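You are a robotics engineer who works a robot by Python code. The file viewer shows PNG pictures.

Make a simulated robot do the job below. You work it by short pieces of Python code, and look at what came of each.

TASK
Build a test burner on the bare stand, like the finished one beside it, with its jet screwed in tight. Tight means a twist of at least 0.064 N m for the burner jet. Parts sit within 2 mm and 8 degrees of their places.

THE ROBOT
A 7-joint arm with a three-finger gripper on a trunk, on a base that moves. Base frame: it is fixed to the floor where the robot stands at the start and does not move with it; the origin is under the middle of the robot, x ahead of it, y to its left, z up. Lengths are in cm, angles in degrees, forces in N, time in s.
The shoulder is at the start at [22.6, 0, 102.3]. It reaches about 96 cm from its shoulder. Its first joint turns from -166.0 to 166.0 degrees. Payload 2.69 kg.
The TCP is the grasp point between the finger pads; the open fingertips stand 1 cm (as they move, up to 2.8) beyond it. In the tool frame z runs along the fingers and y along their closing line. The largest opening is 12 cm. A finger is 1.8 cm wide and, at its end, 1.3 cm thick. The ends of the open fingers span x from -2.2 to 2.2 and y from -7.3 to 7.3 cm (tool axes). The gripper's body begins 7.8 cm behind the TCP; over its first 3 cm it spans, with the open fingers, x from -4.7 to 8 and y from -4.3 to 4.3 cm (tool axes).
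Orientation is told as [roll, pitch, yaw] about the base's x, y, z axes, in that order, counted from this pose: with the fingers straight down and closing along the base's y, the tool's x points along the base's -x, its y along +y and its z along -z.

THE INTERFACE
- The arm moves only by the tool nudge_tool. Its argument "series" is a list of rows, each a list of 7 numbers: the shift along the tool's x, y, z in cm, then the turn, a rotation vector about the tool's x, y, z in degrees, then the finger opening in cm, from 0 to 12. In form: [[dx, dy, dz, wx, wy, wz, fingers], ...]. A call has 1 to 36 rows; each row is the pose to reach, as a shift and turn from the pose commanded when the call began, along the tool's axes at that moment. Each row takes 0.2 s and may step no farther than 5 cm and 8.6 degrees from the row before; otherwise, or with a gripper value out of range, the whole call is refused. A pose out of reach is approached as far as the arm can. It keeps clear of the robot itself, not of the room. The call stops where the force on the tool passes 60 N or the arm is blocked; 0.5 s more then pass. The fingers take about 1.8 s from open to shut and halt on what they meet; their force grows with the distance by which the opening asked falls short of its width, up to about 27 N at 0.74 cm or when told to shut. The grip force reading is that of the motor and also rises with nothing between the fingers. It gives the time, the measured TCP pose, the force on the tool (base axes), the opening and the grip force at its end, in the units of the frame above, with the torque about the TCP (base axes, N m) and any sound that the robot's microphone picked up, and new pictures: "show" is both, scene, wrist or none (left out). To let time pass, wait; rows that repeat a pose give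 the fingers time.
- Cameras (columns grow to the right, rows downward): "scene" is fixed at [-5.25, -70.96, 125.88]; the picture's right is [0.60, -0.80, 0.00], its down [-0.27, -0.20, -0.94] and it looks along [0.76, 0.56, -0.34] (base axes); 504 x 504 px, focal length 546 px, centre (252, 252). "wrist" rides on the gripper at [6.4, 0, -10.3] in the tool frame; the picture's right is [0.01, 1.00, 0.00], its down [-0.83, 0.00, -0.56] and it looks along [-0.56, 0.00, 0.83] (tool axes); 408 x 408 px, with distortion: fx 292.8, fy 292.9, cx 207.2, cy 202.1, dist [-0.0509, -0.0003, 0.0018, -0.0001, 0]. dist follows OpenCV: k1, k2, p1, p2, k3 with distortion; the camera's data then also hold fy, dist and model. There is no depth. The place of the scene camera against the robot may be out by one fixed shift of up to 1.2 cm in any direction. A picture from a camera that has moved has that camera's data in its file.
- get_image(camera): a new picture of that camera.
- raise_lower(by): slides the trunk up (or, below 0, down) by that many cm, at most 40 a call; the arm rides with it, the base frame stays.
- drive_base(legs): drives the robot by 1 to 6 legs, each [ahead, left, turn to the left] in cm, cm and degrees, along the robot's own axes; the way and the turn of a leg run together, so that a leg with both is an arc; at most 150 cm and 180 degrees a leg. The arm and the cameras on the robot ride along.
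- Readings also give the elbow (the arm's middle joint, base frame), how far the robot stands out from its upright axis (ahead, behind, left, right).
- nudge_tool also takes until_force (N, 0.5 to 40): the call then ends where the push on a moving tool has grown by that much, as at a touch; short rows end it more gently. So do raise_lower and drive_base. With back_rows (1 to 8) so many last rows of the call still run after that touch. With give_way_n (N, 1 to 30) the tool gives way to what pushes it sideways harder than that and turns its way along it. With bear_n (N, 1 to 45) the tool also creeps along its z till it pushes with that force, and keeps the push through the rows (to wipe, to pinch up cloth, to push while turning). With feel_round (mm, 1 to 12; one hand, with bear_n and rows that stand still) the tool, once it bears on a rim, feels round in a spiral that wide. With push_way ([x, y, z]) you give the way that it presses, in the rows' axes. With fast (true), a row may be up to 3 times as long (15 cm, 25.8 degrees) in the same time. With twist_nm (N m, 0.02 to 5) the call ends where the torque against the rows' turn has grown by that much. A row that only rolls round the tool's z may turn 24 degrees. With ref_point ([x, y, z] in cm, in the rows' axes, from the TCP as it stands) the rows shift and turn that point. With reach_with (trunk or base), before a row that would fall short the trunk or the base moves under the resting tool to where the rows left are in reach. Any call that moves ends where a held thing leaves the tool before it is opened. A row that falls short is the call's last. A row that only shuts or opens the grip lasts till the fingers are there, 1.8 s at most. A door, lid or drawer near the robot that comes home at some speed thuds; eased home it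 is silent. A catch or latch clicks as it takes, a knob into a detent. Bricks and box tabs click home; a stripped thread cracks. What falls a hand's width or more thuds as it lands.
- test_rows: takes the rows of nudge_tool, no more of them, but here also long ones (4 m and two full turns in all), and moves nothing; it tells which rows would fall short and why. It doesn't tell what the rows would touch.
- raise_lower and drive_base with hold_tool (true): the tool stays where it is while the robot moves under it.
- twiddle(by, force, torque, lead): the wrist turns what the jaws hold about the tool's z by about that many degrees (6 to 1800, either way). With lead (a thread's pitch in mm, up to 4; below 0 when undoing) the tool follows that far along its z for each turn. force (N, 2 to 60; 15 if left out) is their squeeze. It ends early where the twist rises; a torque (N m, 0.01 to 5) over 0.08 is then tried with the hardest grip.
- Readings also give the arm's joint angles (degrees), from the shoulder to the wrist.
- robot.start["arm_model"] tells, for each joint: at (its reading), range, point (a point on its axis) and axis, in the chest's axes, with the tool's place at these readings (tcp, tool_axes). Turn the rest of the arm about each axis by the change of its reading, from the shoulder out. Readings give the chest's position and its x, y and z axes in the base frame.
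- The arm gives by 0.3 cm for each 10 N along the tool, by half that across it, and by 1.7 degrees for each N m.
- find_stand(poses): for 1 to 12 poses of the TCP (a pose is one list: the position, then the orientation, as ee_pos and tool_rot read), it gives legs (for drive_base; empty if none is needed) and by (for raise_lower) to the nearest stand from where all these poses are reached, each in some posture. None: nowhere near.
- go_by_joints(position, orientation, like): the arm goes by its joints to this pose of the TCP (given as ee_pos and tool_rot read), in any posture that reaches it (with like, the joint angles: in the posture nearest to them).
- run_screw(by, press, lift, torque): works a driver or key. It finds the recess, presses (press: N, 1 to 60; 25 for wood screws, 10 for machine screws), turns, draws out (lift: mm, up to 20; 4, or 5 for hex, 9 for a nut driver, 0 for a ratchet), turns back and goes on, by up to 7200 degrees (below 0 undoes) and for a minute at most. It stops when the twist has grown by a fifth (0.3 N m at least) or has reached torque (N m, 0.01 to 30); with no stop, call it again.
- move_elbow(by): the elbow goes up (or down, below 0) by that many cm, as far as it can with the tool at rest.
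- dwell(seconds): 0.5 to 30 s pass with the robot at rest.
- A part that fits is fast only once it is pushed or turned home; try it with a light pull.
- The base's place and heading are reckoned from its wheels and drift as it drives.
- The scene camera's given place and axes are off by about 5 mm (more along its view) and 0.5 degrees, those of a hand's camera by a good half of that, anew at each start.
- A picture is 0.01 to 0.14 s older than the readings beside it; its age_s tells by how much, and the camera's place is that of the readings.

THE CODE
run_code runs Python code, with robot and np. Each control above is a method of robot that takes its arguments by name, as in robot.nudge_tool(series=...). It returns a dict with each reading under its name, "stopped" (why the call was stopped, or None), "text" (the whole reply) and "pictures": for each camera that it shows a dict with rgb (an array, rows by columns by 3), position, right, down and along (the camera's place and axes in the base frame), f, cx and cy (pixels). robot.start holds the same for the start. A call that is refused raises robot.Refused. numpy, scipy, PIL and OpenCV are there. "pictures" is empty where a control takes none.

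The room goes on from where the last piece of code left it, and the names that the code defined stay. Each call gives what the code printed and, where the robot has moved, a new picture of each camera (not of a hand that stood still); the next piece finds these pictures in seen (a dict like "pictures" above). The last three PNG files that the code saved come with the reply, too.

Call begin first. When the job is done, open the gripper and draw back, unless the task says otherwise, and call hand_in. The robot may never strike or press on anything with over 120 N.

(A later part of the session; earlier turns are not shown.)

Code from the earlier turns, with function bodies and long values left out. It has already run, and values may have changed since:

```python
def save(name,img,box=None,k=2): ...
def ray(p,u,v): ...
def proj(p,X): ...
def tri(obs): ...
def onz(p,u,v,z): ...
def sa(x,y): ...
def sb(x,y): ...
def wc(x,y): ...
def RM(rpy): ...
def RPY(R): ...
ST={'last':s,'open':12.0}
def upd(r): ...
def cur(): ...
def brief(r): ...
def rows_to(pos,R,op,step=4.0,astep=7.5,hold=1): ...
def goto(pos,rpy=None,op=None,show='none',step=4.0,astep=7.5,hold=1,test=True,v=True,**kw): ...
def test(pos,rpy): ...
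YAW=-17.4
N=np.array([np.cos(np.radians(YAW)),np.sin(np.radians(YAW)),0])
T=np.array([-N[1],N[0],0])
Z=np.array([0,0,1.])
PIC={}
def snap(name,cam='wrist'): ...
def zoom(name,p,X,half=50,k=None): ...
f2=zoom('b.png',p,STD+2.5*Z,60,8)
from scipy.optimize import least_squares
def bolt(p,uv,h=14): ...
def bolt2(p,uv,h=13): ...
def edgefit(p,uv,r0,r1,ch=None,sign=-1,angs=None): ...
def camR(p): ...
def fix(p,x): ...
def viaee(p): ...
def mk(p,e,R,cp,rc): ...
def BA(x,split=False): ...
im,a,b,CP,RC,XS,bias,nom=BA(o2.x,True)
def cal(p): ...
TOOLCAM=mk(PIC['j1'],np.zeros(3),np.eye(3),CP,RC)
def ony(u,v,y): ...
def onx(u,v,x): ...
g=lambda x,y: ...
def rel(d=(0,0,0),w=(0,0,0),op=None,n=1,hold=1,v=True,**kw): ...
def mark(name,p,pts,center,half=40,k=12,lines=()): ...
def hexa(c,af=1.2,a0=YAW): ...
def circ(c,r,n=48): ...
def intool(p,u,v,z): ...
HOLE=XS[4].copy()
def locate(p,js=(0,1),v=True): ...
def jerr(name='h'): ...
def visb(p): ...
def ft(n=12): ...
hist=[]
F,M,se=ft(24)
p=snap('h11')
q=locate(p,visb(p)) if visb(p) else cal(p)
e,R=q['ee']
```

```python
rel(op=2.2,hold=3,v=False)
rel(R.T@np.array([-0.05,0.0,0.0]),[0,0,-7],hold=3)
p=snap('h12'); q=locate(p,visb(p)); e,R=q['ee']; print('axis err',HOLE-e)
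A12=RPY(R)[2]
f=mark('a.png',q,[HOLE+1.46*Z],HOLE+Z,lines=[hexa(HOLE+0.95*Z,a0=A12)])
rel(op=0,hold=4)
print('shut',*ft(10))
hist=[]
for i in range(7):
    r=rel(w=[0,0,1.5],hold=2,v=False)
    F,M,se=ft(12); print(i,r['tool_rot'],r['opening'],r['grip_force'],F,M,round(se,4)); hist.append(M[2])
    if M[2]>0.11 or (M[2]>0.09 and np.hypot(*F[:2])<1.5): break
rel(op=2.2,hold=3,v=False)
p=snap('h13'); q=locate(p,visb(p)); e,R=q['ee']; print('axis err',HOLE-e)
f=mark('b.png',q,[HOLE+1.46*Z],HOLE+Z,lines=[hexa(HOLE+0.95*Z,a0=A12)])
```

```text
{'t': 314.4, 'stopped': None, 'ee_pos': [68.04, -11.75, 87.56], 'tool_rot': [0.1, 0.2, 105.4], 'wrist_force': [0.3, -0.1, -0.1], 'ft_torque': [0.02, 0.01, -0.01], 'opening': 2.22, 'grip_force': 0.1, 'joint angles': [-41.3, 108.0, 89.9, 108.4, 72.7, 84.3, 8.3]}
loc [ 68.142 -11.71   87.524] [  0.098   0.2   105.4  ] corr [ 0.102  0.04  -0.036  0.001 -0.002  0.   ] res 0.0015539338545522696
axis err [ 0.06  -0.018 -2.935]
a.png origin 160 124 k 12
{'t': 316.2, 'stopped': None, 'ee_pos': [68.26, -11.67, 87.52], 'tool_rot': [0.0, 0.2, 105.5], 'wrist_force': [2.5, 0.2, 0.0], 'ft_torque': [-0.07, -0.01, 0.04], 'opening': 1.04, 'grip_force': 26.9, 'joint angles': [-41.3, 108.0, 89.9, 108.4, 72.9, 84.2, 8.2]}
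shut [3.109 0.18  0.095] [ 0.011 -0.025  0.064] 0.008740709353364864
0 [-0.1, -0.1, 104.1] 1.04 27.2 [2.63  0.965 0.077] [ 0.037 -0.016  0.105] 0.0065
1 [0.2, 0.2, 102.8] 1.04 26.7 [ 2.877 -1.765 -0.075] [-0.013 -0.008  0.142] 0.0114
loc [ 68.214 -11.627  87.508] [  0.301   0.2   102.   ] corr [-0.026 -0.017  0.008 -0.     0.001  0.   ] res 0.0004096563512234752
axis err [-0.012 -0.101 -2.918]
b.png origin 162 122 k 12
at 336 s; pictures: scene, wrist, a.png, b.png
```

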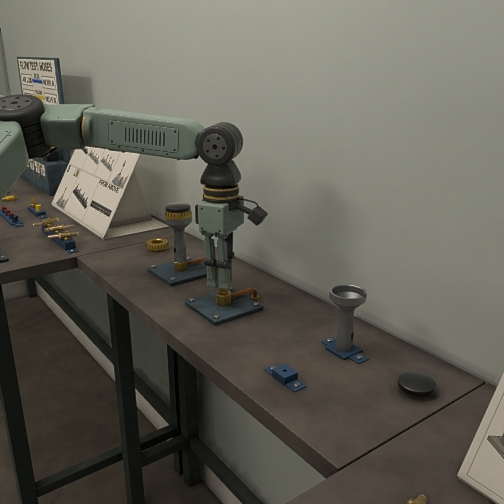

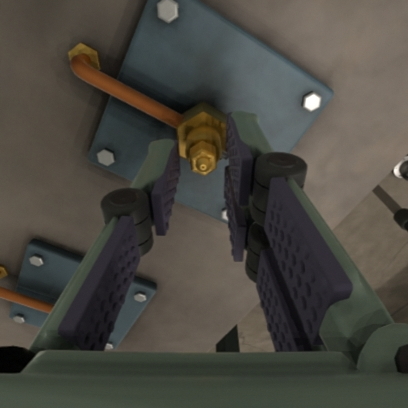

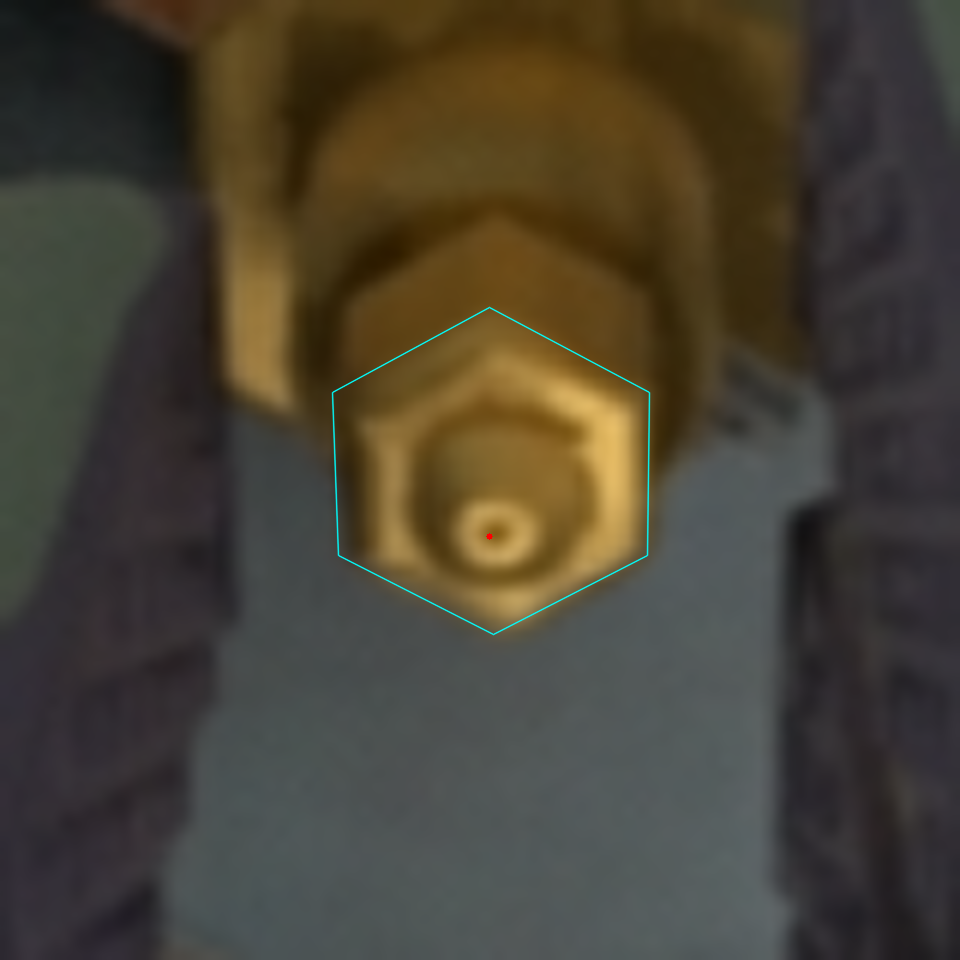

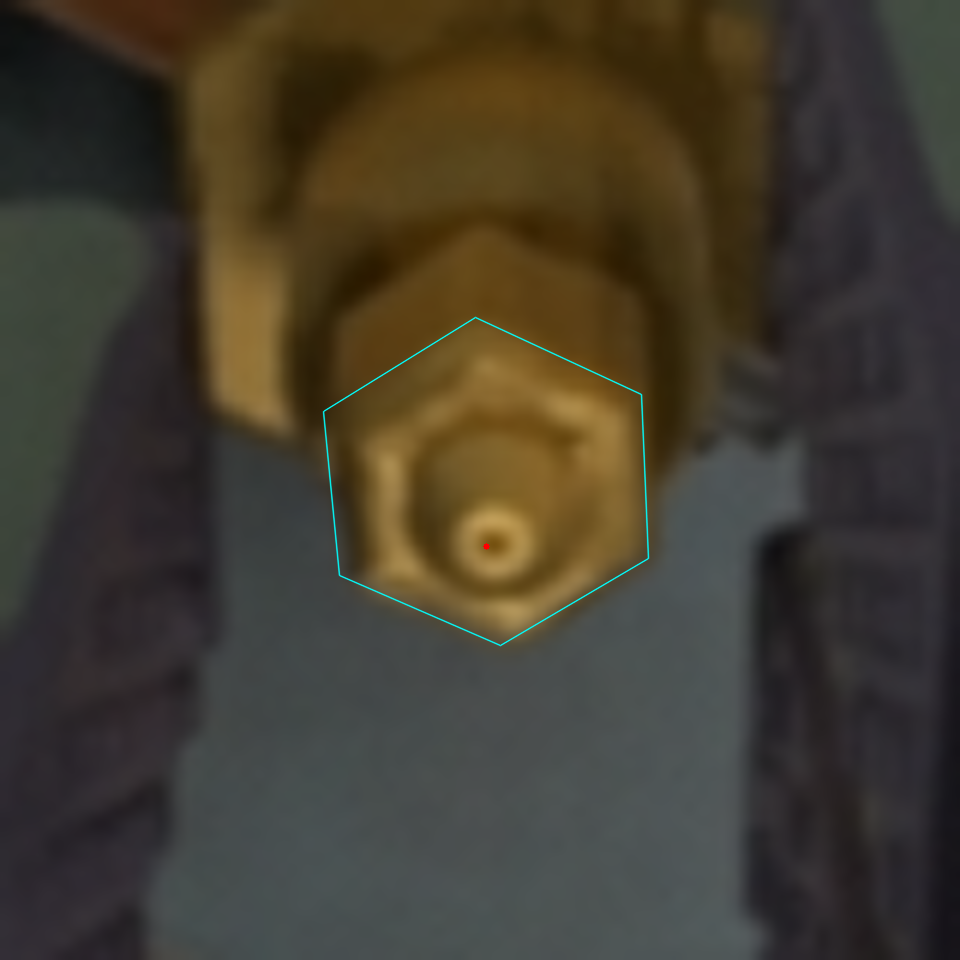

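```python
rel([0,0,-4],n=3,v=False)
e,R=cur()
goto(e,[0,0,YAW],op=6,v=False)
tp=HOLE-3.5*N;tp[2]=88
goto(tp+2*Z,[0,-25,YAW],op=8,v=False)
tp[2]=87
goto(tp,[0,-40,YAW],op=8,hold=3)
p=cal(snap('std3')); f3=mark('a.png',p,[HOLE+1.46*Z],HOLE-0.5*Z,half=60,k=8,lines=[circ(HOLE,.72)])
```

```text
{'t': 343.1, 'stopped': None, 'ee_pos': [64.78, -10.51, 86.98], 'tool_rot': [-0.2, -39.9, -17.1], 'wrist_force': [0.4, 0.4, -0.4], 'ft_torque': [-0.02, -0.03, 0.0], 'opening': 7.97, 'grip_force': 0.0, 'joint angles': [-60.1, 91.4, 84.9, 144.7, 122.4, 77.1, 108.7]}
a.png origin 140 98 k 8
at 343 s; pictures: scene, wrist, a.png
```

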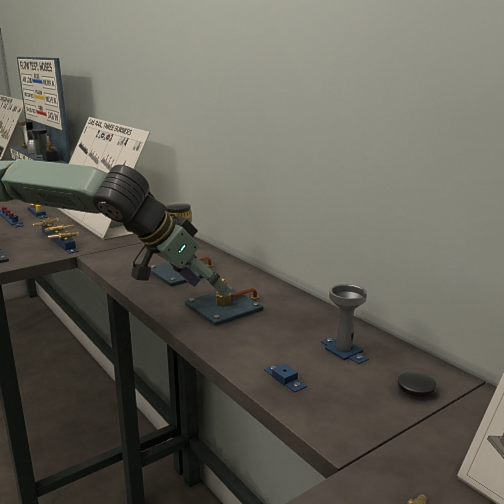

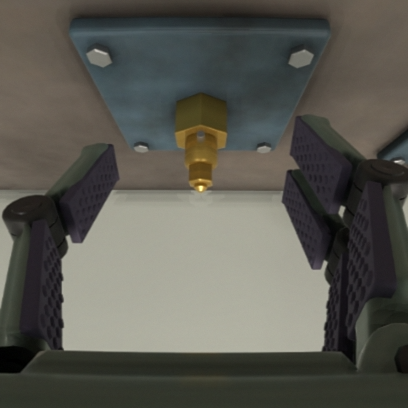

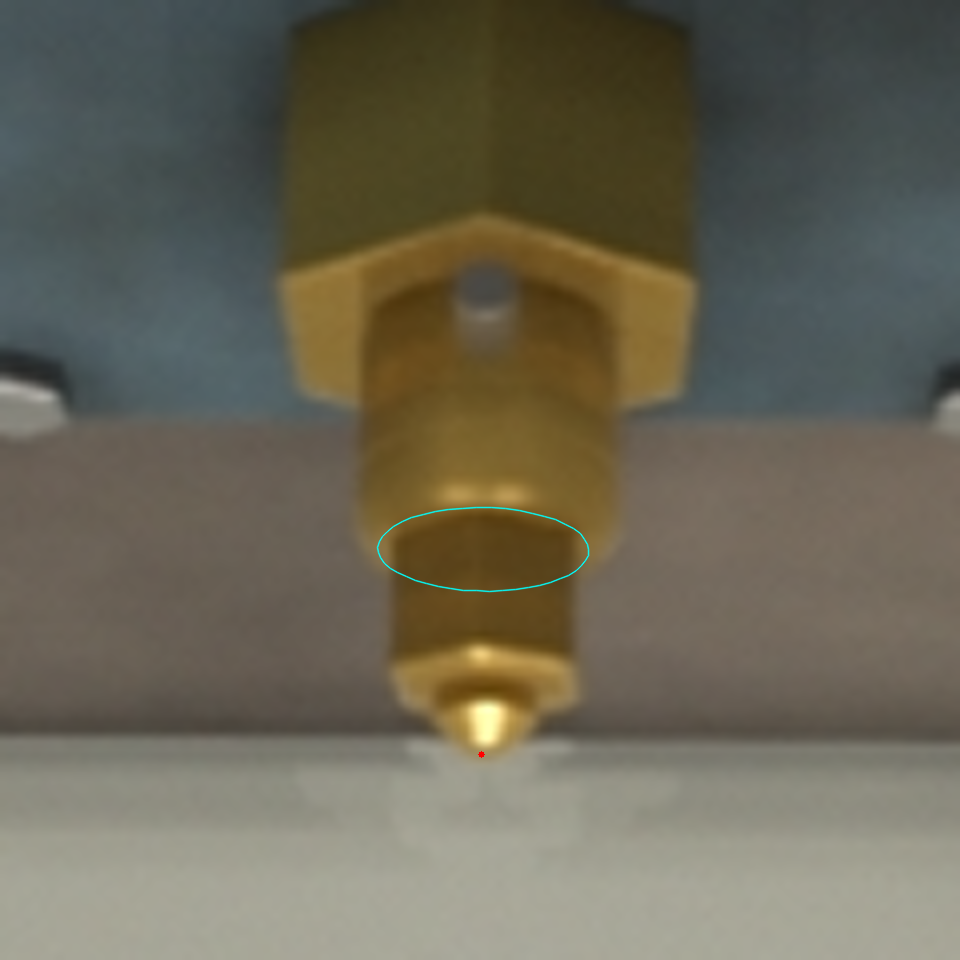

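```python
def onplane(p,u,v,n,c):
    o,d=ray(p,u,v);return o+d*(c-o@n)/(d@n)
def NT(X): X=np.array(X);return np.array([X@N,X@T,X[2]])
print('hole',NT(HOLE))
p=cal(PIC['std3']);p2=cal(PIC['std2'])
for n,a,b in [('hex front',(484,213),(437,277)),('hexL',(280,277),(250,382)),('hexR',(697,285),(630,380)),('pin end',(485,287),(436,318))]:
    X,e=tri([(p,*f3(*a)),(p2,*f2(*b))]);print(n,NT(X-HOLE),e)
print('spigot w',NT(onplane(p,*f3(360,450),N,HOLE@N)-HOLE),NT(onplane(p,*f3(617,450),N,HOLE@N)-HOLE))
pf1=cal(PIC['fin1']);pf2=cal(PIC['fin2'])
ff2=lambda x,y:(67+(x+.5)/4-.5,75+(y+.5)/4-.5)
for n,a,b in [('hex front',(562,153),(520,413)),('win top',(560,318),(520,460)),('lug bot',(559,645),(521,525)),('ring top',(558,787),(521,579)),('cap edge',(558,845),(521,597)),('b1',(376,256),(424,511)),('b2',(747,256),(617,511))]:
    X,e=tri([(pf2,*ff2(*a)),(pf1,*g(*b))]);print(n,NT(X),e)
TUB=np.array([67.0,-37.9,92])
goto(cur()[0]+np.array([-2,0,12]),[0,0,YAW],op=12,v=False)
r=upd(robot.move_elbow(by=10))
tp=TUB-1*N;tp[2]=98.5
goto([62,-25,99],[0,0,YAW],v=False)
goto(tp,[0,0,YAW],hold=3)
p=cal(snap('t1'));ft1=zoom('a.png',p,(204,160),100,5)
```

```text
hole [68.589  9.204 84.589]
hex front [-1.541  0.049 -1.69 ] [0.031 0.031]
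hexL [-0.699 -1.357 -1.701] [0.022 0.022]
hexR [-0.745  1.468 -1.629] [0.03 0.03]
pin end [-1.429  0.057 -1.218] [0.03 0.03]
spigot w [-0.    -0.86  -0.751] [ 0.     0.919 -0.76 ]
hex front [69.128 29.237 82.861] [0.023 0.023]
win top [69.262 29.218 86.321] [0.026 0.026]
lug bot [67.609 29.221 92.657] [0.013 0.013]
ring top [67.889 29.213 94.629] [0.011 0.011]
cap edge [67.797 29.213 95.426] [0.006 0.006]
b1 [74.85  24.852 81.394] [0.046 0.046]
b2 [74.908 33.676 81.315] [0.07 0.07]
{'t': 349.0, 'stopped': None, 'ee_pos': [66.17, -37.44, 98.65], 'tool_rot': [-0.1, 0.1, -17.3], 'wrist_force': [0.5, -0.4, 1.3], 'ft_torque': [-0.03, 0.02, 0.0], 'opening': 11.95, 'grip_force': 0.1, 'joint angles': [-0.2, 110.8, 84.8, 76.7, 70.7, 99.4, 118.4]}
a.png origin 104 60 k 5
at 349 s; pictures: scene, wrist, a.png
```

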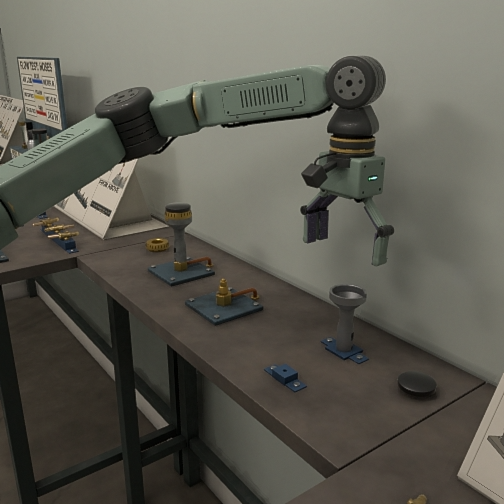

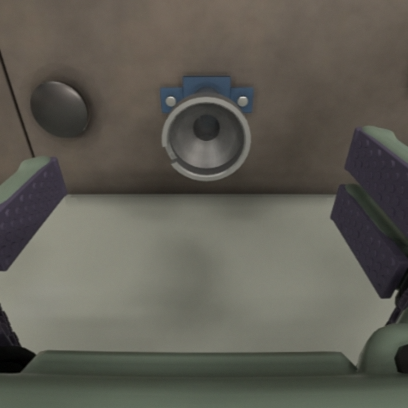

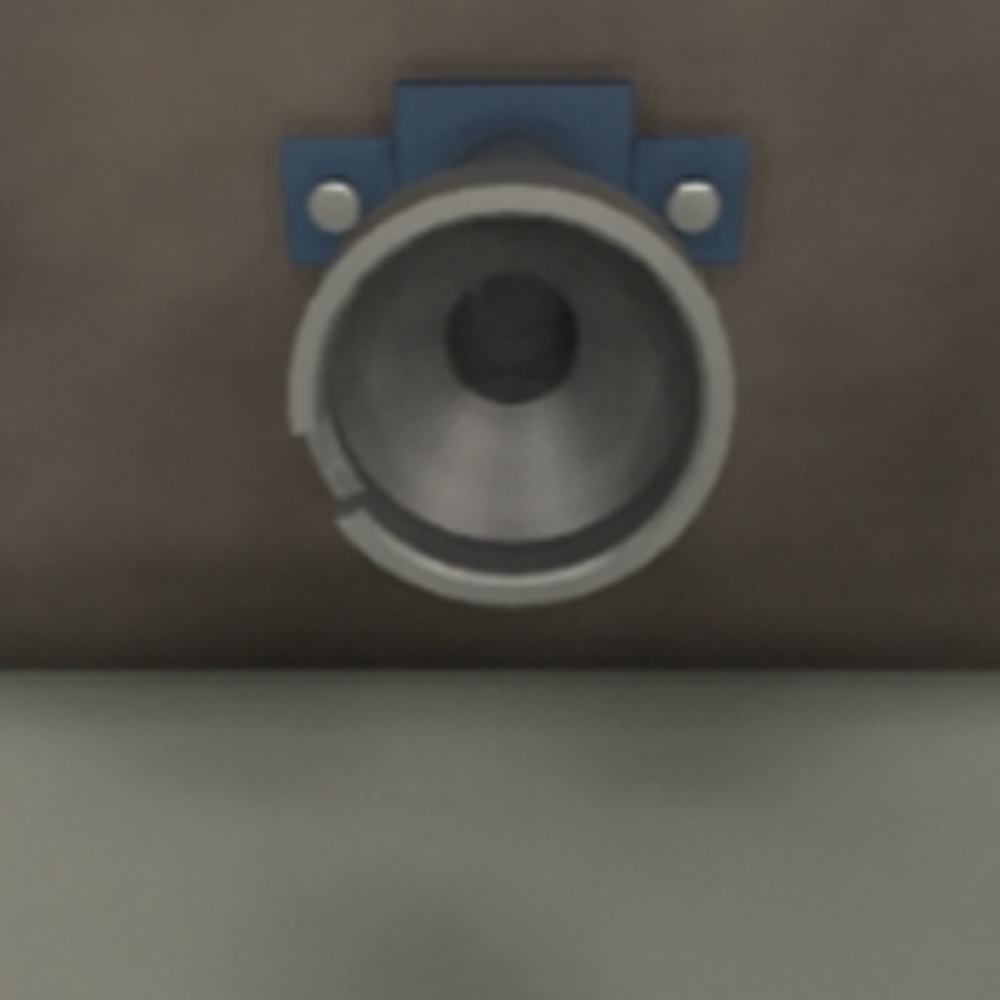

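```python
X,e=tri([(cal(PIC['t1']),*ft1(512,393)),(cal(PIC['j0']),*g(555,700))]);print(X,e,NT(X))
TUB=X.copy()
print('wall',NT(onz(cal(PIC['t1']),*ft1(500,668),80.1)))
def az(a): return np.array([np.cos(np.radians(a)),np.sin(np.radians(a)),0])
tp=TUB.copy();tp[2]=96
test(tp,[0,0,97.6])
goto(tp,[0,0,40],op=8,hold=3); p=cal(snap('t2'));ft2=zoom('a.png',p,TUB,70,7)
goto(tp,[0,0,97.6],op=8,hold=3); p=cal(snap('t3'));ft3=zoom('b.png',p,TUB,70,7)
```

```text
[ 67.238 -37.635  90.78 ] [0.03 0.03] [ 75.415 -15.806  90.78 ]
wall [ 86.319 -16.102  80.1  ]
every row is in reach
{'t': 351.2, 'stopped': None, 'ee_pos': [67.33, -37.72, 95.99], 'tool_rot': [0.1, -0.1, 40.0], 'wrist_force': [-0.7, 1.0, 0.2], 'ft_torque': [-0.01, 0.0, -0.01], 'opening': 7.99, 'grip_force': 0.0, 'joint angles': [0.1, 112.3, 91.2, 76.2, 67.9, 94.2, 63.2]}
a.png origin 135 67 k 7
{'t': 353.5, 'stopped': None, 'ee_pos': [66.88, -37.65, 96.14], 'tool_rot': [0.1, 0.1, 97.3], 'wrist_force': [-0.7, -0.2, -0.3], 'ft_torque': [0.05, -0.02, 0.01], 'opening': 7.99, 'grip_force': 0.2, 'joint angles': [-0.4, 112.1, 90.5, 76.9, 68.2, 94.4, 5.3]}
b.png origin 126 66 k 7
at 354 s; pictures: scene, wrist, a.png, b.png
```

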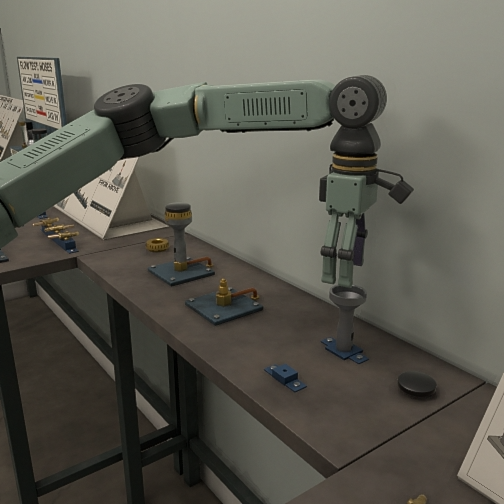

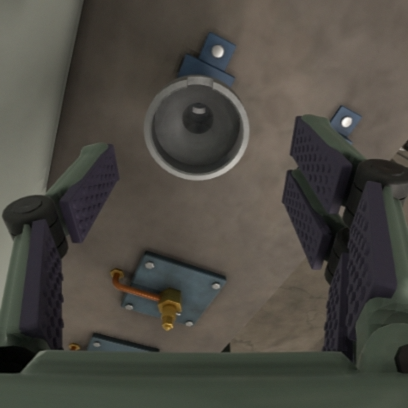

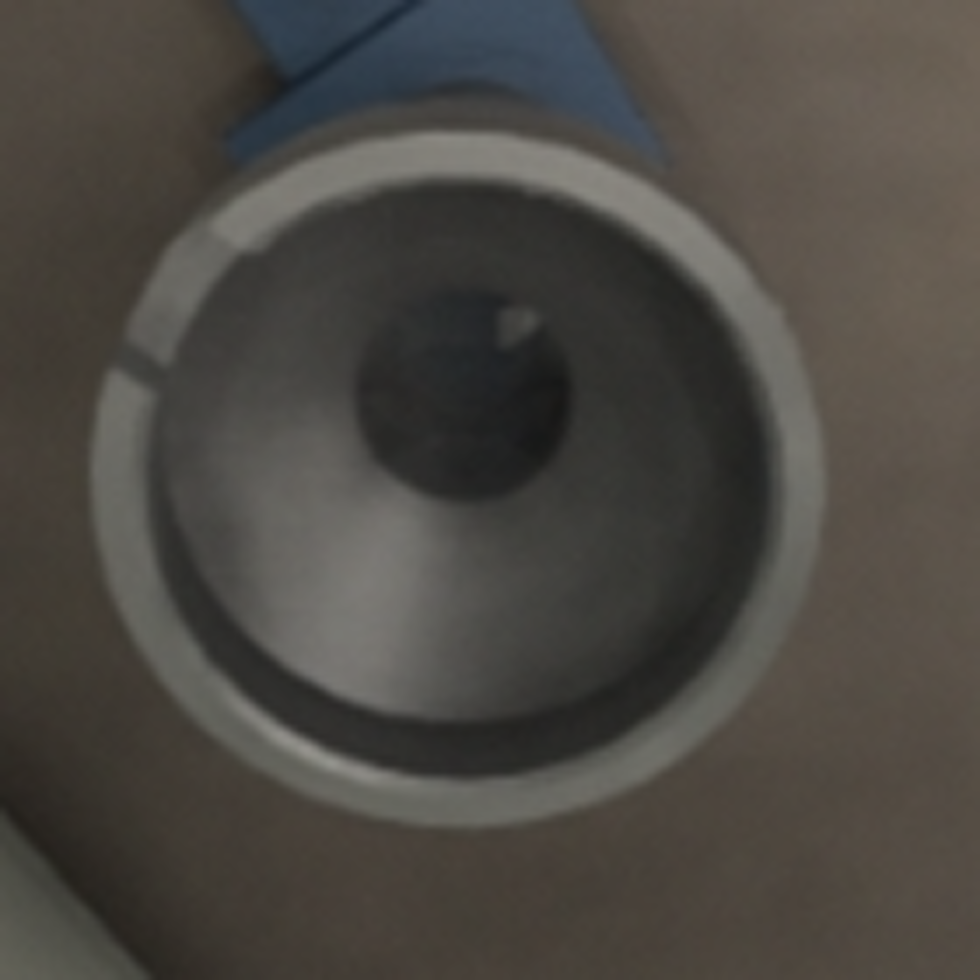

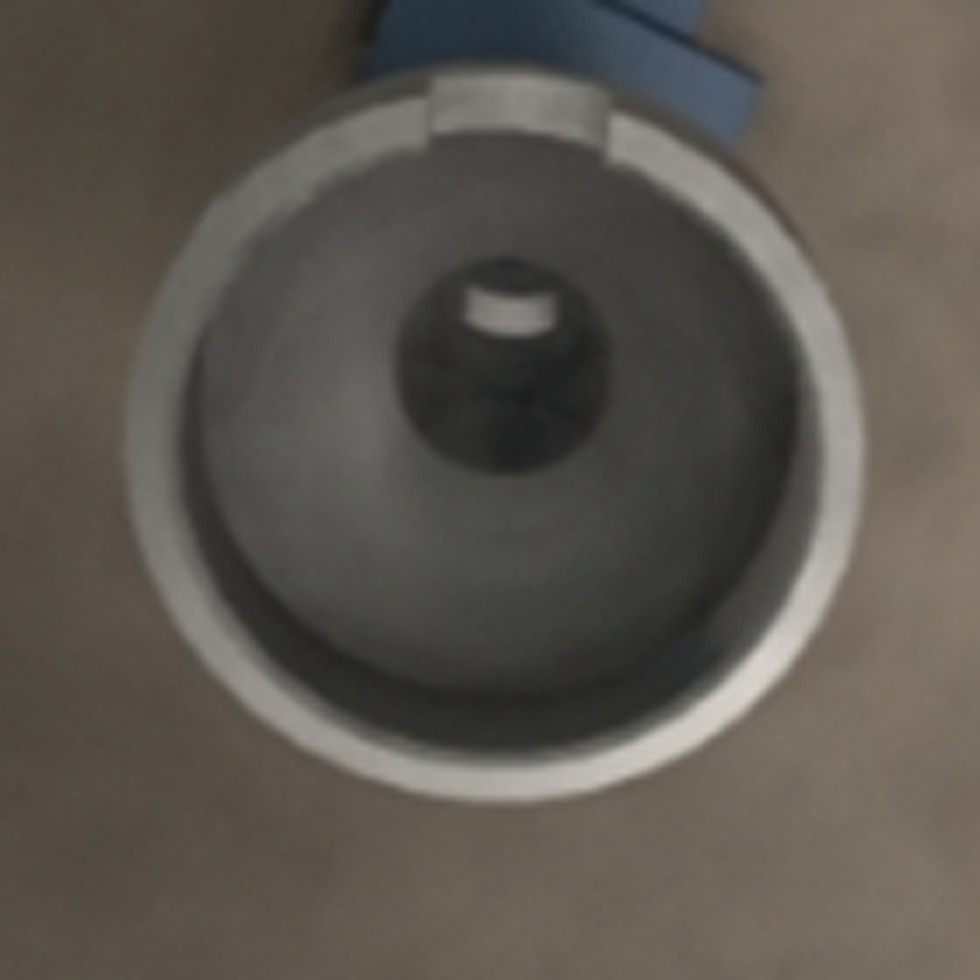

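```python
from scipy.ndimage import map_coordinates,gaussian_filter1d
def edges(p,c,r,dr=0.2,sign=-1,ch=(1/3,1/3,1/3),angs=range(0,360,5),ax=None,minc=0.0):
    gi=p['rgb'].astype(np.float32)@np.array(ch,np.float32); out=[]
    A=np.eye(3) if ax is None else ax
    for a in angs:
        rr=np.arange(r-dr-0.1,r+dr+0.1,0.005); uv=proj(p,np.array(c)+np.outer(rr,A@az(a)))
        if uv.min()<1 or uv.max()>406: continue
        pr=map_coordinates(gi,[uv[:,1],uv[:,0]],order=3,mode='nearest')
        d=gaussian_filter1d(pr,5,order=1); d=np.abs(d) if sign==0 else sign*d
        k=20+np.argmax(d[20:-20])
        if 20<k<len(rr)-21 and d[k]>minc: out.append(uv[k])
    return np.array(out)
def rays(p,uv):
    D=np.array([ray(p,u,v)[1] for u,v in uv]);return np.array(p['position'],float),D
def fitcirc(obs,c,r,fixz=False,fixr=False):
    RS=[rays(p,uv) for p,uv in obs]
    def res(x):
        z=c[2] if fixz else x[2]; rr=r if fixr else x[3]
        return np.concatenate([np.linalg.norm((o+D*((z-o[2])/D[:,2])[:,None])[:,:2]-x[:2],axis=1)-rr for o,D in RS])
    o=least_squares(res,np.r_[c,r],loss='cauchy',f_scale=0.02); x=o.x
    return np.array([x[0],x[1],c[2] if fixz else x[2]]),(r if fixr else x[3]),np.median(np.abs(o.fun))
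tv=[cal(PIC[k]) for k in ('j0','t1','t2','t3')]
c,r_=TUB.copy(),2.85
for it in range(3):
    obs=[(p,edges(p,c,r_,0.25)) for p in tv]; c,r_,m=fitcirc(obs,c,r_);print(c,r_,m)
TUB,TR=c,r_
for p,uv in obs: print('single',fitcirc([(p,uv)],c,r_,fixr=True))
ci,ri,m=fitcirc([(p,edges(p,c,2.48,0.2,sign=1)) for p in tv],c,2.48,fixz=True);print('inner',ci,ri,m);TRI=ri
def ang(X,c): return np.degrees(np.arctan2(X[1]-c[1],X[0]-c[0]))
for p,uv,f_,pts in [(tv[3],obs[3][1],ft3,[(428,148),(607,162)]),(tv[2],obs[2][1],ft2,[(160,392),(245,253)]),(tv[2],obs[2][1],ft2,[(113,370),(212,226)]),(tv[1],obs[1][1],ft1,[(293,433),(337,518)])]:
    cc=fitcirc([(p,uv)],c,r_,fixr=True)[0]
    Xs=[onz(p,*f_(*a),cc[2]) for a in pts]; print([ang(X,cc) for X in Xs],ang(np.mean(Xs,0),cc),np.linalg.norm(Xs[0]-Xs[1]))
f=mark('a.png',tv[3],[TUB],TUB,70,7,lines=[circ(TUB,TR),circ(TUB,TRI)])
```

```text
[ 67.365 -37.728  90.813] 2.8184538901911997 0.05875928221940674
[ 67.481 -37.762  90.853] 2.883049053067604 0.0499642530344242
[ 67.486 -37.762  90.847] 2.885451243828936 0.04714758873483493
single (array([ 67.85 , -37.897,  90.431]), np.float64(2.885451243828936), np.float64(0.04562223743798555))
single (array([ 67.416, -37.671,  90.945]), np.float64(2.885451243828936), np.float64(0.003912360822495575))
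single (array([ 67.492, -37.77 ,  90.866]), np.float64(2.885451243828936), np.float64(0.004270597716630187))
single (array([ 67.251, -37.848,  90.985]), np.float64(2.885451243828936), np.float64(0.005326999051325831))
inner [ 67.393 -37.757  90.847] 2.4862593235273676 0.043050502571805316
[np.float64(-72.88720157822776), np.float64(-102.39270465275673)] -87.68108330904613 1.2908983025831613
[np.float64(-73.18898973878181), np.float64(-102.67698918666095)] -88.1763550917189 1.2754538242392615
[np.float64(-73.6878957246762), np.float64(-101.420152924794)] -87.53816385053682 1.361904454655455
[np.float64(-101.23868726271593), np.float64(-74.22428028266559)] -87.8674303999677 1.329849023617947
a.png origin 122 64 k 7
at 354 s; pictures: a.png
```

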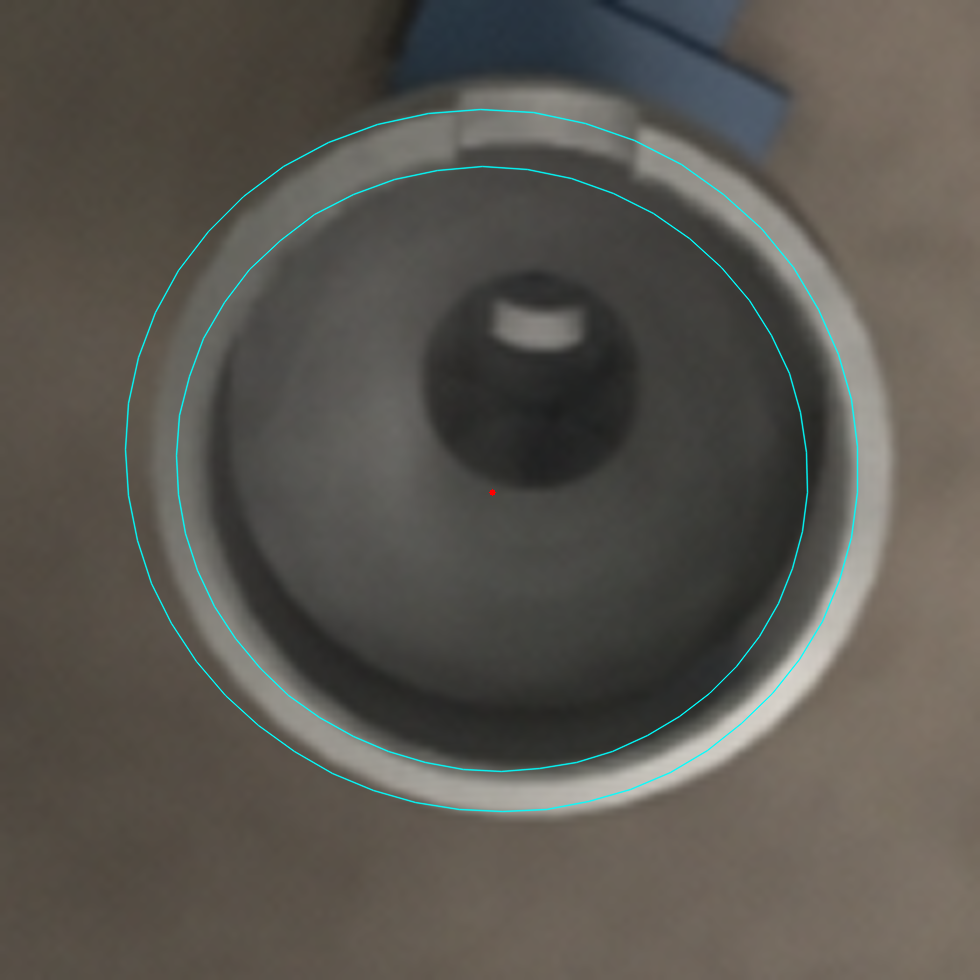

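```python
TR=2.89;TRI=2.49
def rimfit(name,c0,r=None,sign=-1,ch=(1/3,1/3,1/3),angs=range(0,360,5),dr=0.3,v=True):
    p=cal(snap(name)); c=np.array(c0,float); r=r or TR
    for it in range(3):
        uv=edges(p,c,r,dr if it==0 else 0.12,sign=sign,ch=ch,angs=angs); c,_,m=fitcirc([(p,uv)],c,r,fixr=True)
    e,R=p['ee']; d=R.T@(c-e)
    if v: print('circle',c,'in tool',d,'med',round(m,4),len(uv))
    return p,c,d
goto([67.35,-37.8,93.5],[0,0,92.2],op=8,hold=3)
p,c,d=rimfit('t4',[67.35,-37.8,90.95])
rel([d[0],d[1],d[2]-0.1+0.4],n=4,hold=3,until_force=4)
p,c,d=rimfit('t5',c,angs=[a+92.2 for a in list(range(-60,61,4))+list(range(120,241,4))])
f=mark('a.png',p,[c],c,100,5,lines=[circ(c,TR),circ(c,TRI)])
```

```text
{'t': 354.4, 'stopped': None, 'ee_pos': [67.65, -37.6, 93.42], 'tool_rot': [0.1, 0.1, 92.8], 'wrist_force': [-1.3, -0.8, -0.8], 'ft_torque': [0.04, 0.03, 0.02], 'opening': 7.99, 'grip_force': 0.0, 'joint angles': [-0.5, 109.8, 91.5, 77.7, 70.3, 92.6, 9.9]}
circle [ 67.444 -37.698  90.831] in tool [0.083 0.206 2.589] med 0.005 67
{'t': 356.3, 'stopped': None, 'ee_pos': [67.43, -37.76, 90.51], 'tool_rot': [0.1, 0.2, 92.8], 'wrist_force': [0.6, 0.2, 0.2], 'ft_torque': [-0.03, -0.01, -0.02], 'opening': 7.99, 'grip_force': 0.0, 'joint angles': [-0.8, 107.9, 93.0, 79.9, 71.9, 90.1, 8.6]}
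circle [ 67.468 -37.781  90.827] in tool [ 0.024 -0.036 -0.317] med 0.0049 61
a.png origin 100 89 k 5
at 356 s; pictures: scene, wrist, a.png
```

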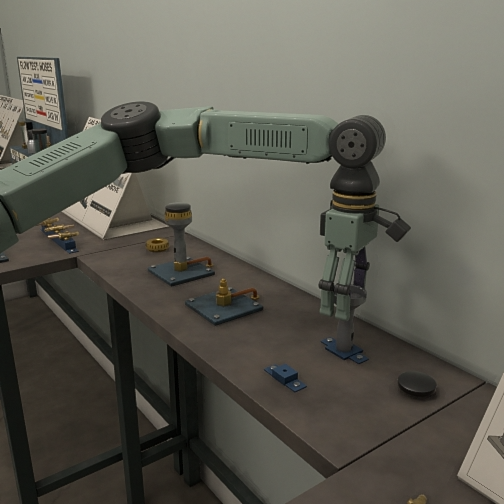

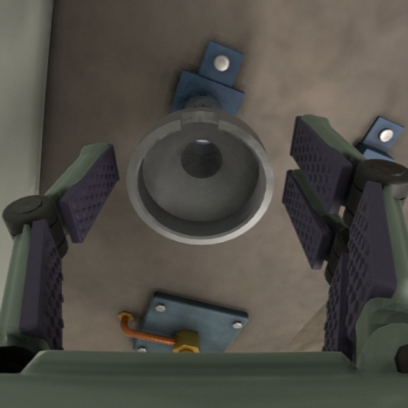

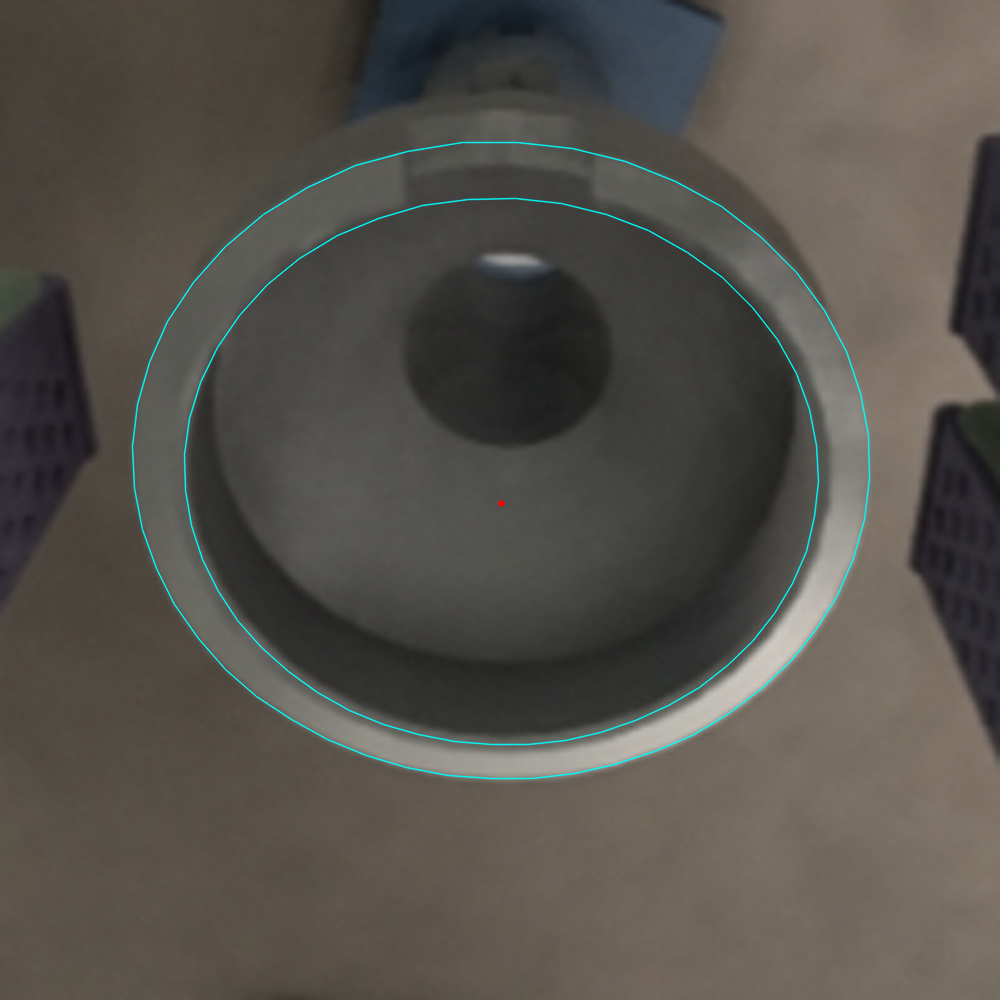

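```python
AN=lambda yaw:[a+yaw for a in list(range(-56,57,4))+list(range(124,237,4))]
rel(op=6.3,hold=2,v=False)
r=rel(op=5.0,hold=4); print(r.get('mean force'))
p,c,d=rimfit('t6',c,angs=AN(92.2))
f=zoom('a.png',p,(203,115),35,14)
r=rel([0,0,-4],n=16,hold=3,until_force=8); print(r.get('mean force'))
e,R=cur()
p,c,d=rimfit('t7',e+R@d,angs=AN(92.2)); DT=d.copy()
f=zoom('b.png',p,(203,115),35,14)
f=zoom('c.png',snap('t7s','scene'),(345,315),50,10)
```

```text
{'t': 359.1, 'stopped': None, 'ee_pos': [67.44, -37.76, 90.54], 'tool_rot': [0.0, 0.2, 92.5], 'wrist_force': [-0.3, -0.5, -0.8], 'ft_torque': [0.0, 0.03, -0.02], 'opening': 5.65, 'grip_force': 15.9, 'joint angles': [-0.8, 107.9, 93.0, 79.8, 71.9, 90.1, 8.9]}
[-0.05, 0.12, 0.22]
circle [ 67.411 -37.793  90.85 ] in tool [ 0.033  0.031 -0.31 ] med 0.0055 56
a.png origin 168 80 k 14
{'t': 363.1, 'stopped': None, 'ee_pos': [67.53, -37.72, 94.49], 'tool_rot': [0.0, 0.2, 92.5], 'wrist_force': [0.5, 0.5, -0.1], 'ft_torque': [0.0, 0.03, 0.05], 'opening': 5.65, 'grip_force': 16.0, 'joint angles': [-0.2, 110.5, 90.9, 77.1, 69.8, 93.5, 10.2]}
[-0.09, -0.21, -0.49]
circle [ 67.499 -37.75   94.796] in tool [ 0.029  0.032 -0.306] med 0.0086 57
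b.png origin 168 80 k 14
c.png origin 295 265 k 10
at 363 s; pictures: scene, wrist, a.png, b.png, c.png
```

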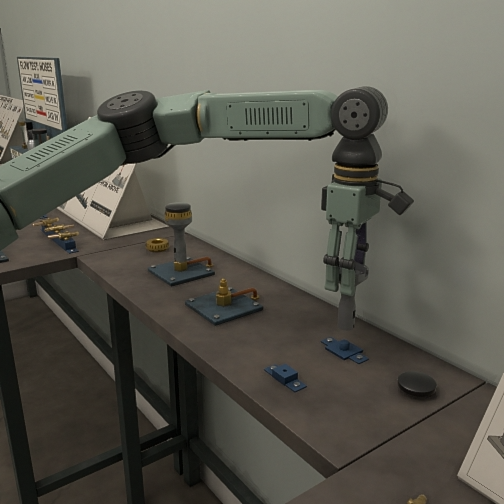

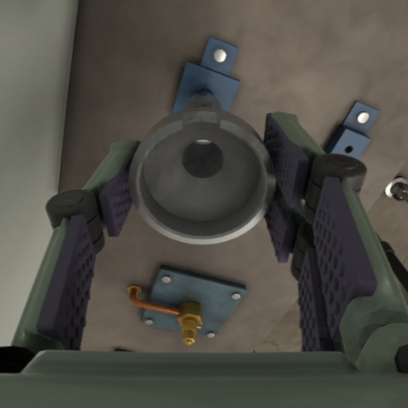

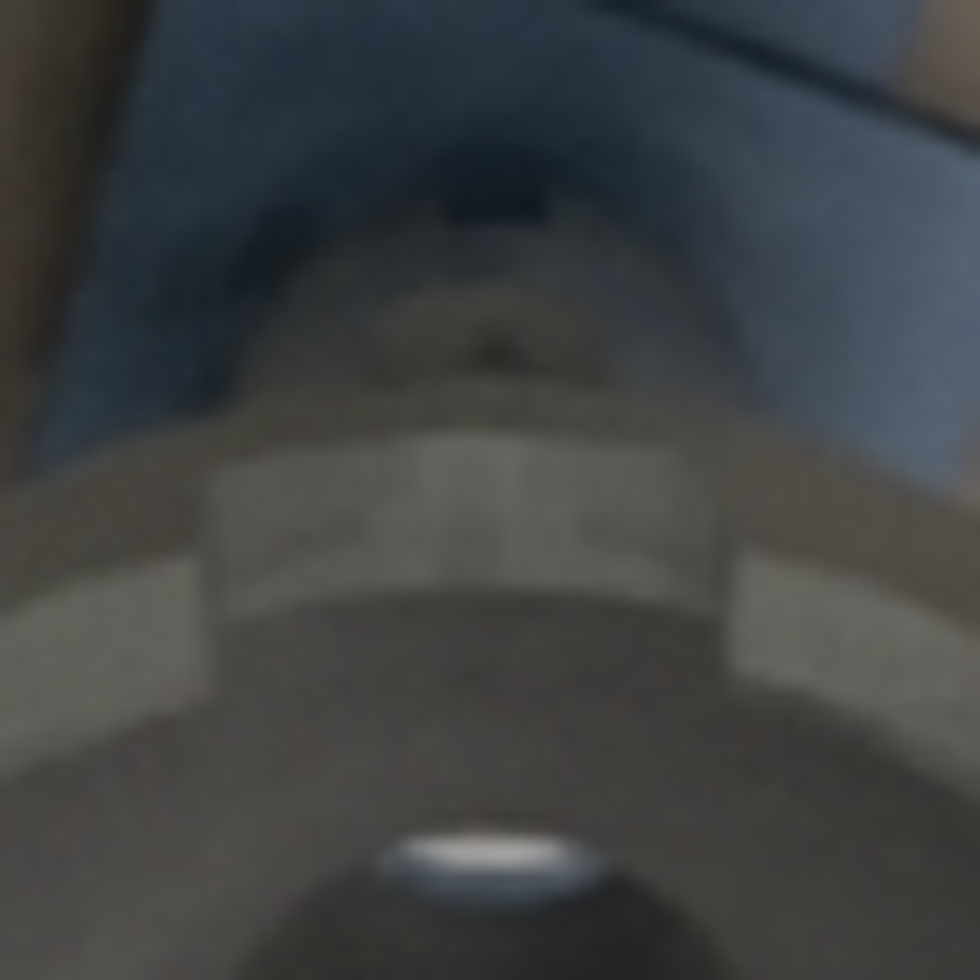

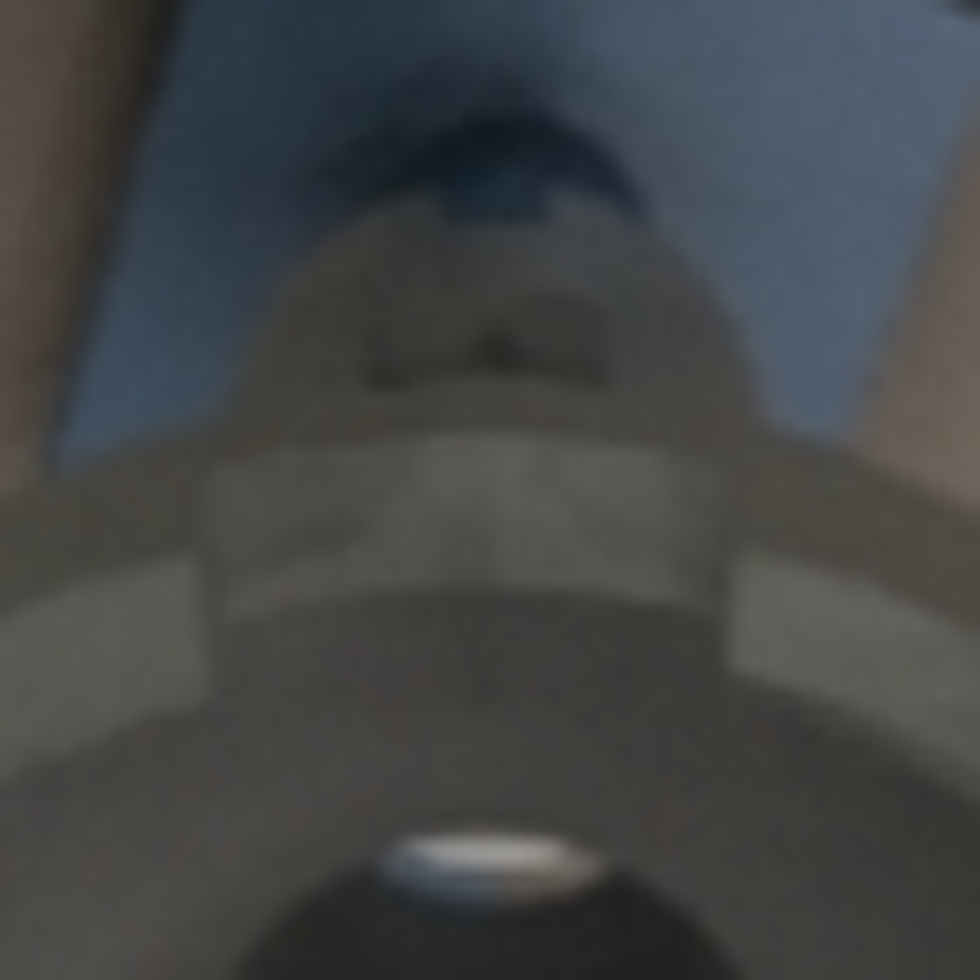

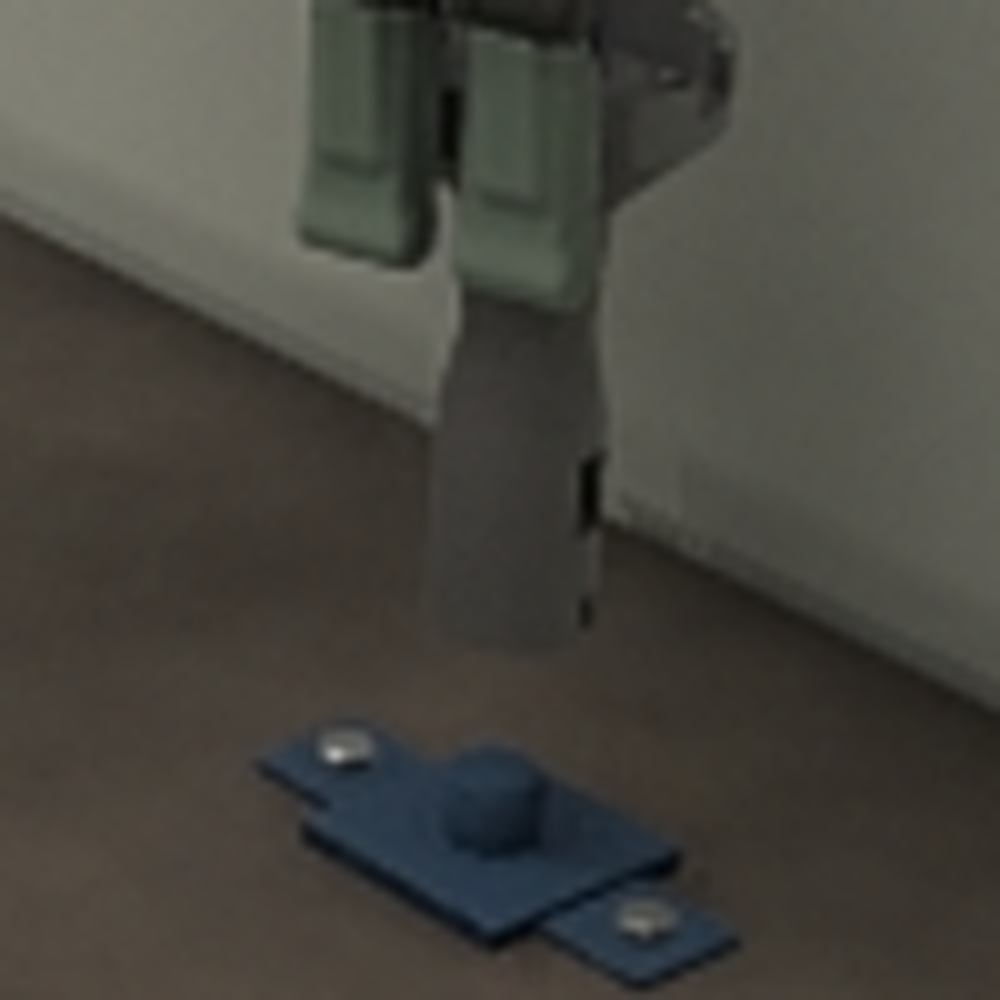

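```python
ft7=lambda x,y:(168+(x+.5)/14-.5,80+(y+.5)/14-.5)
def toolz(u,v,z):
    o,d=ray(TOOLCAM,u,v);return o+d*(z-o[2])/d[2]
n1=toolz(*ft7(213,692),DT[2]);n2=toolz(*ft7(728,668),DT[2]);m=(n1+n2)/2-DT;print('notch az in tool',np.degrees(np.arctan2(m[1],m[0])),np.linalg.norm(n1-n2))
s1=toolz(*ft7(435,198),10.1);s2=toolz(*ft7(552,195),10.1);print('slot',s1,s2)
pts=np.array([toolz(*ft7(*a),10.1) for a in [(435,198),(552,195),(370,215),(300,272),(258,340),(640,220),(700,275),(740,335)]])
print(least_squares(lambda x:np.linalg.norm(pts[:,:2]-x[:2],axis=1)-x[2],[0,0,1.35]).x)
print('pin az',np.degrees(np.arctan2(*(XS[2]+XS[3]-XS[0]-XS[1])[[1,0]])),np.degrees(np.arctan2(*(XS[1]+XS[3]-XS[0]-XS[2])[[1,0]]))-90)
goto([66.5,-37.5,99.5],[0,0,92.2],v=False)
goto([66.5,-25,99.5],[0,0,35],step=2,astep=6,v=False)
goto([HOLE[0],HOLE[1],99.5],[0,0,YAW],step=2,astep=6,hold=2)
goto([HOLE[0],HOLE[1],97],[0,0,YAW],step=1,hold=3)
p=snap('t8');q=locate(p,(0,1))
f=mark('a.png',q,[HOLE],(203,120),60,8)
f=zoom('c.png',snap('t8s','scene'),(224,265),50,10)
```

```text
notch az in tool 0.1024743097221934 1.285190420259042
slot [ 1.203 -0.329 10.1  ] [ 1.217  0.233 10.1  ]
[-0.076 -0.019  1.335]
pin az -17.39149238576655 -17.342923663045866
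{'t': 368.8, 'stopped': None, 'ee_pos': [68.2, -11.84, 99.66], 'tool_rot': [0.0, -0.1, -17.3], 'wrist_force': [0.0, -0.2, -1.2], 'ft_torque': [0.03, -0.01, -0.03], 'opening': 5.65, 'grip_force': 16.5, 'joint angles': [-38.6, 106.7, 72.0, 100.1, 69.8, 103.9, 130.6]}
{'t': 370.0, 'stopped': None, 'ee_pos': [68.29, -11.89, 96.86], 'tool_rot': [0.1, 0.0, -17.7], 'wrist_force': [-0.2, 0.7, -0.1], 'ft_torque': [-0.02, 0.02, -0.03], 'opening': 5.65, 'grip_force': 16.0, 'joint angles': [-39.1, 104.6, 73.9, 102.4, 71.9, 102.0, 130.5]}
loc [ 68.192 -11.719  96.927] [  0.106   0.007 -17.702] corr [-0.098  0.171  0.067  0.008  0.005 -0.002] res 0.005675744682321238
a.png origin 143 60 k 8
c.png origin 174 215 k 10
at 370 s; pictures: scene, wrist, a.png, c.png
```

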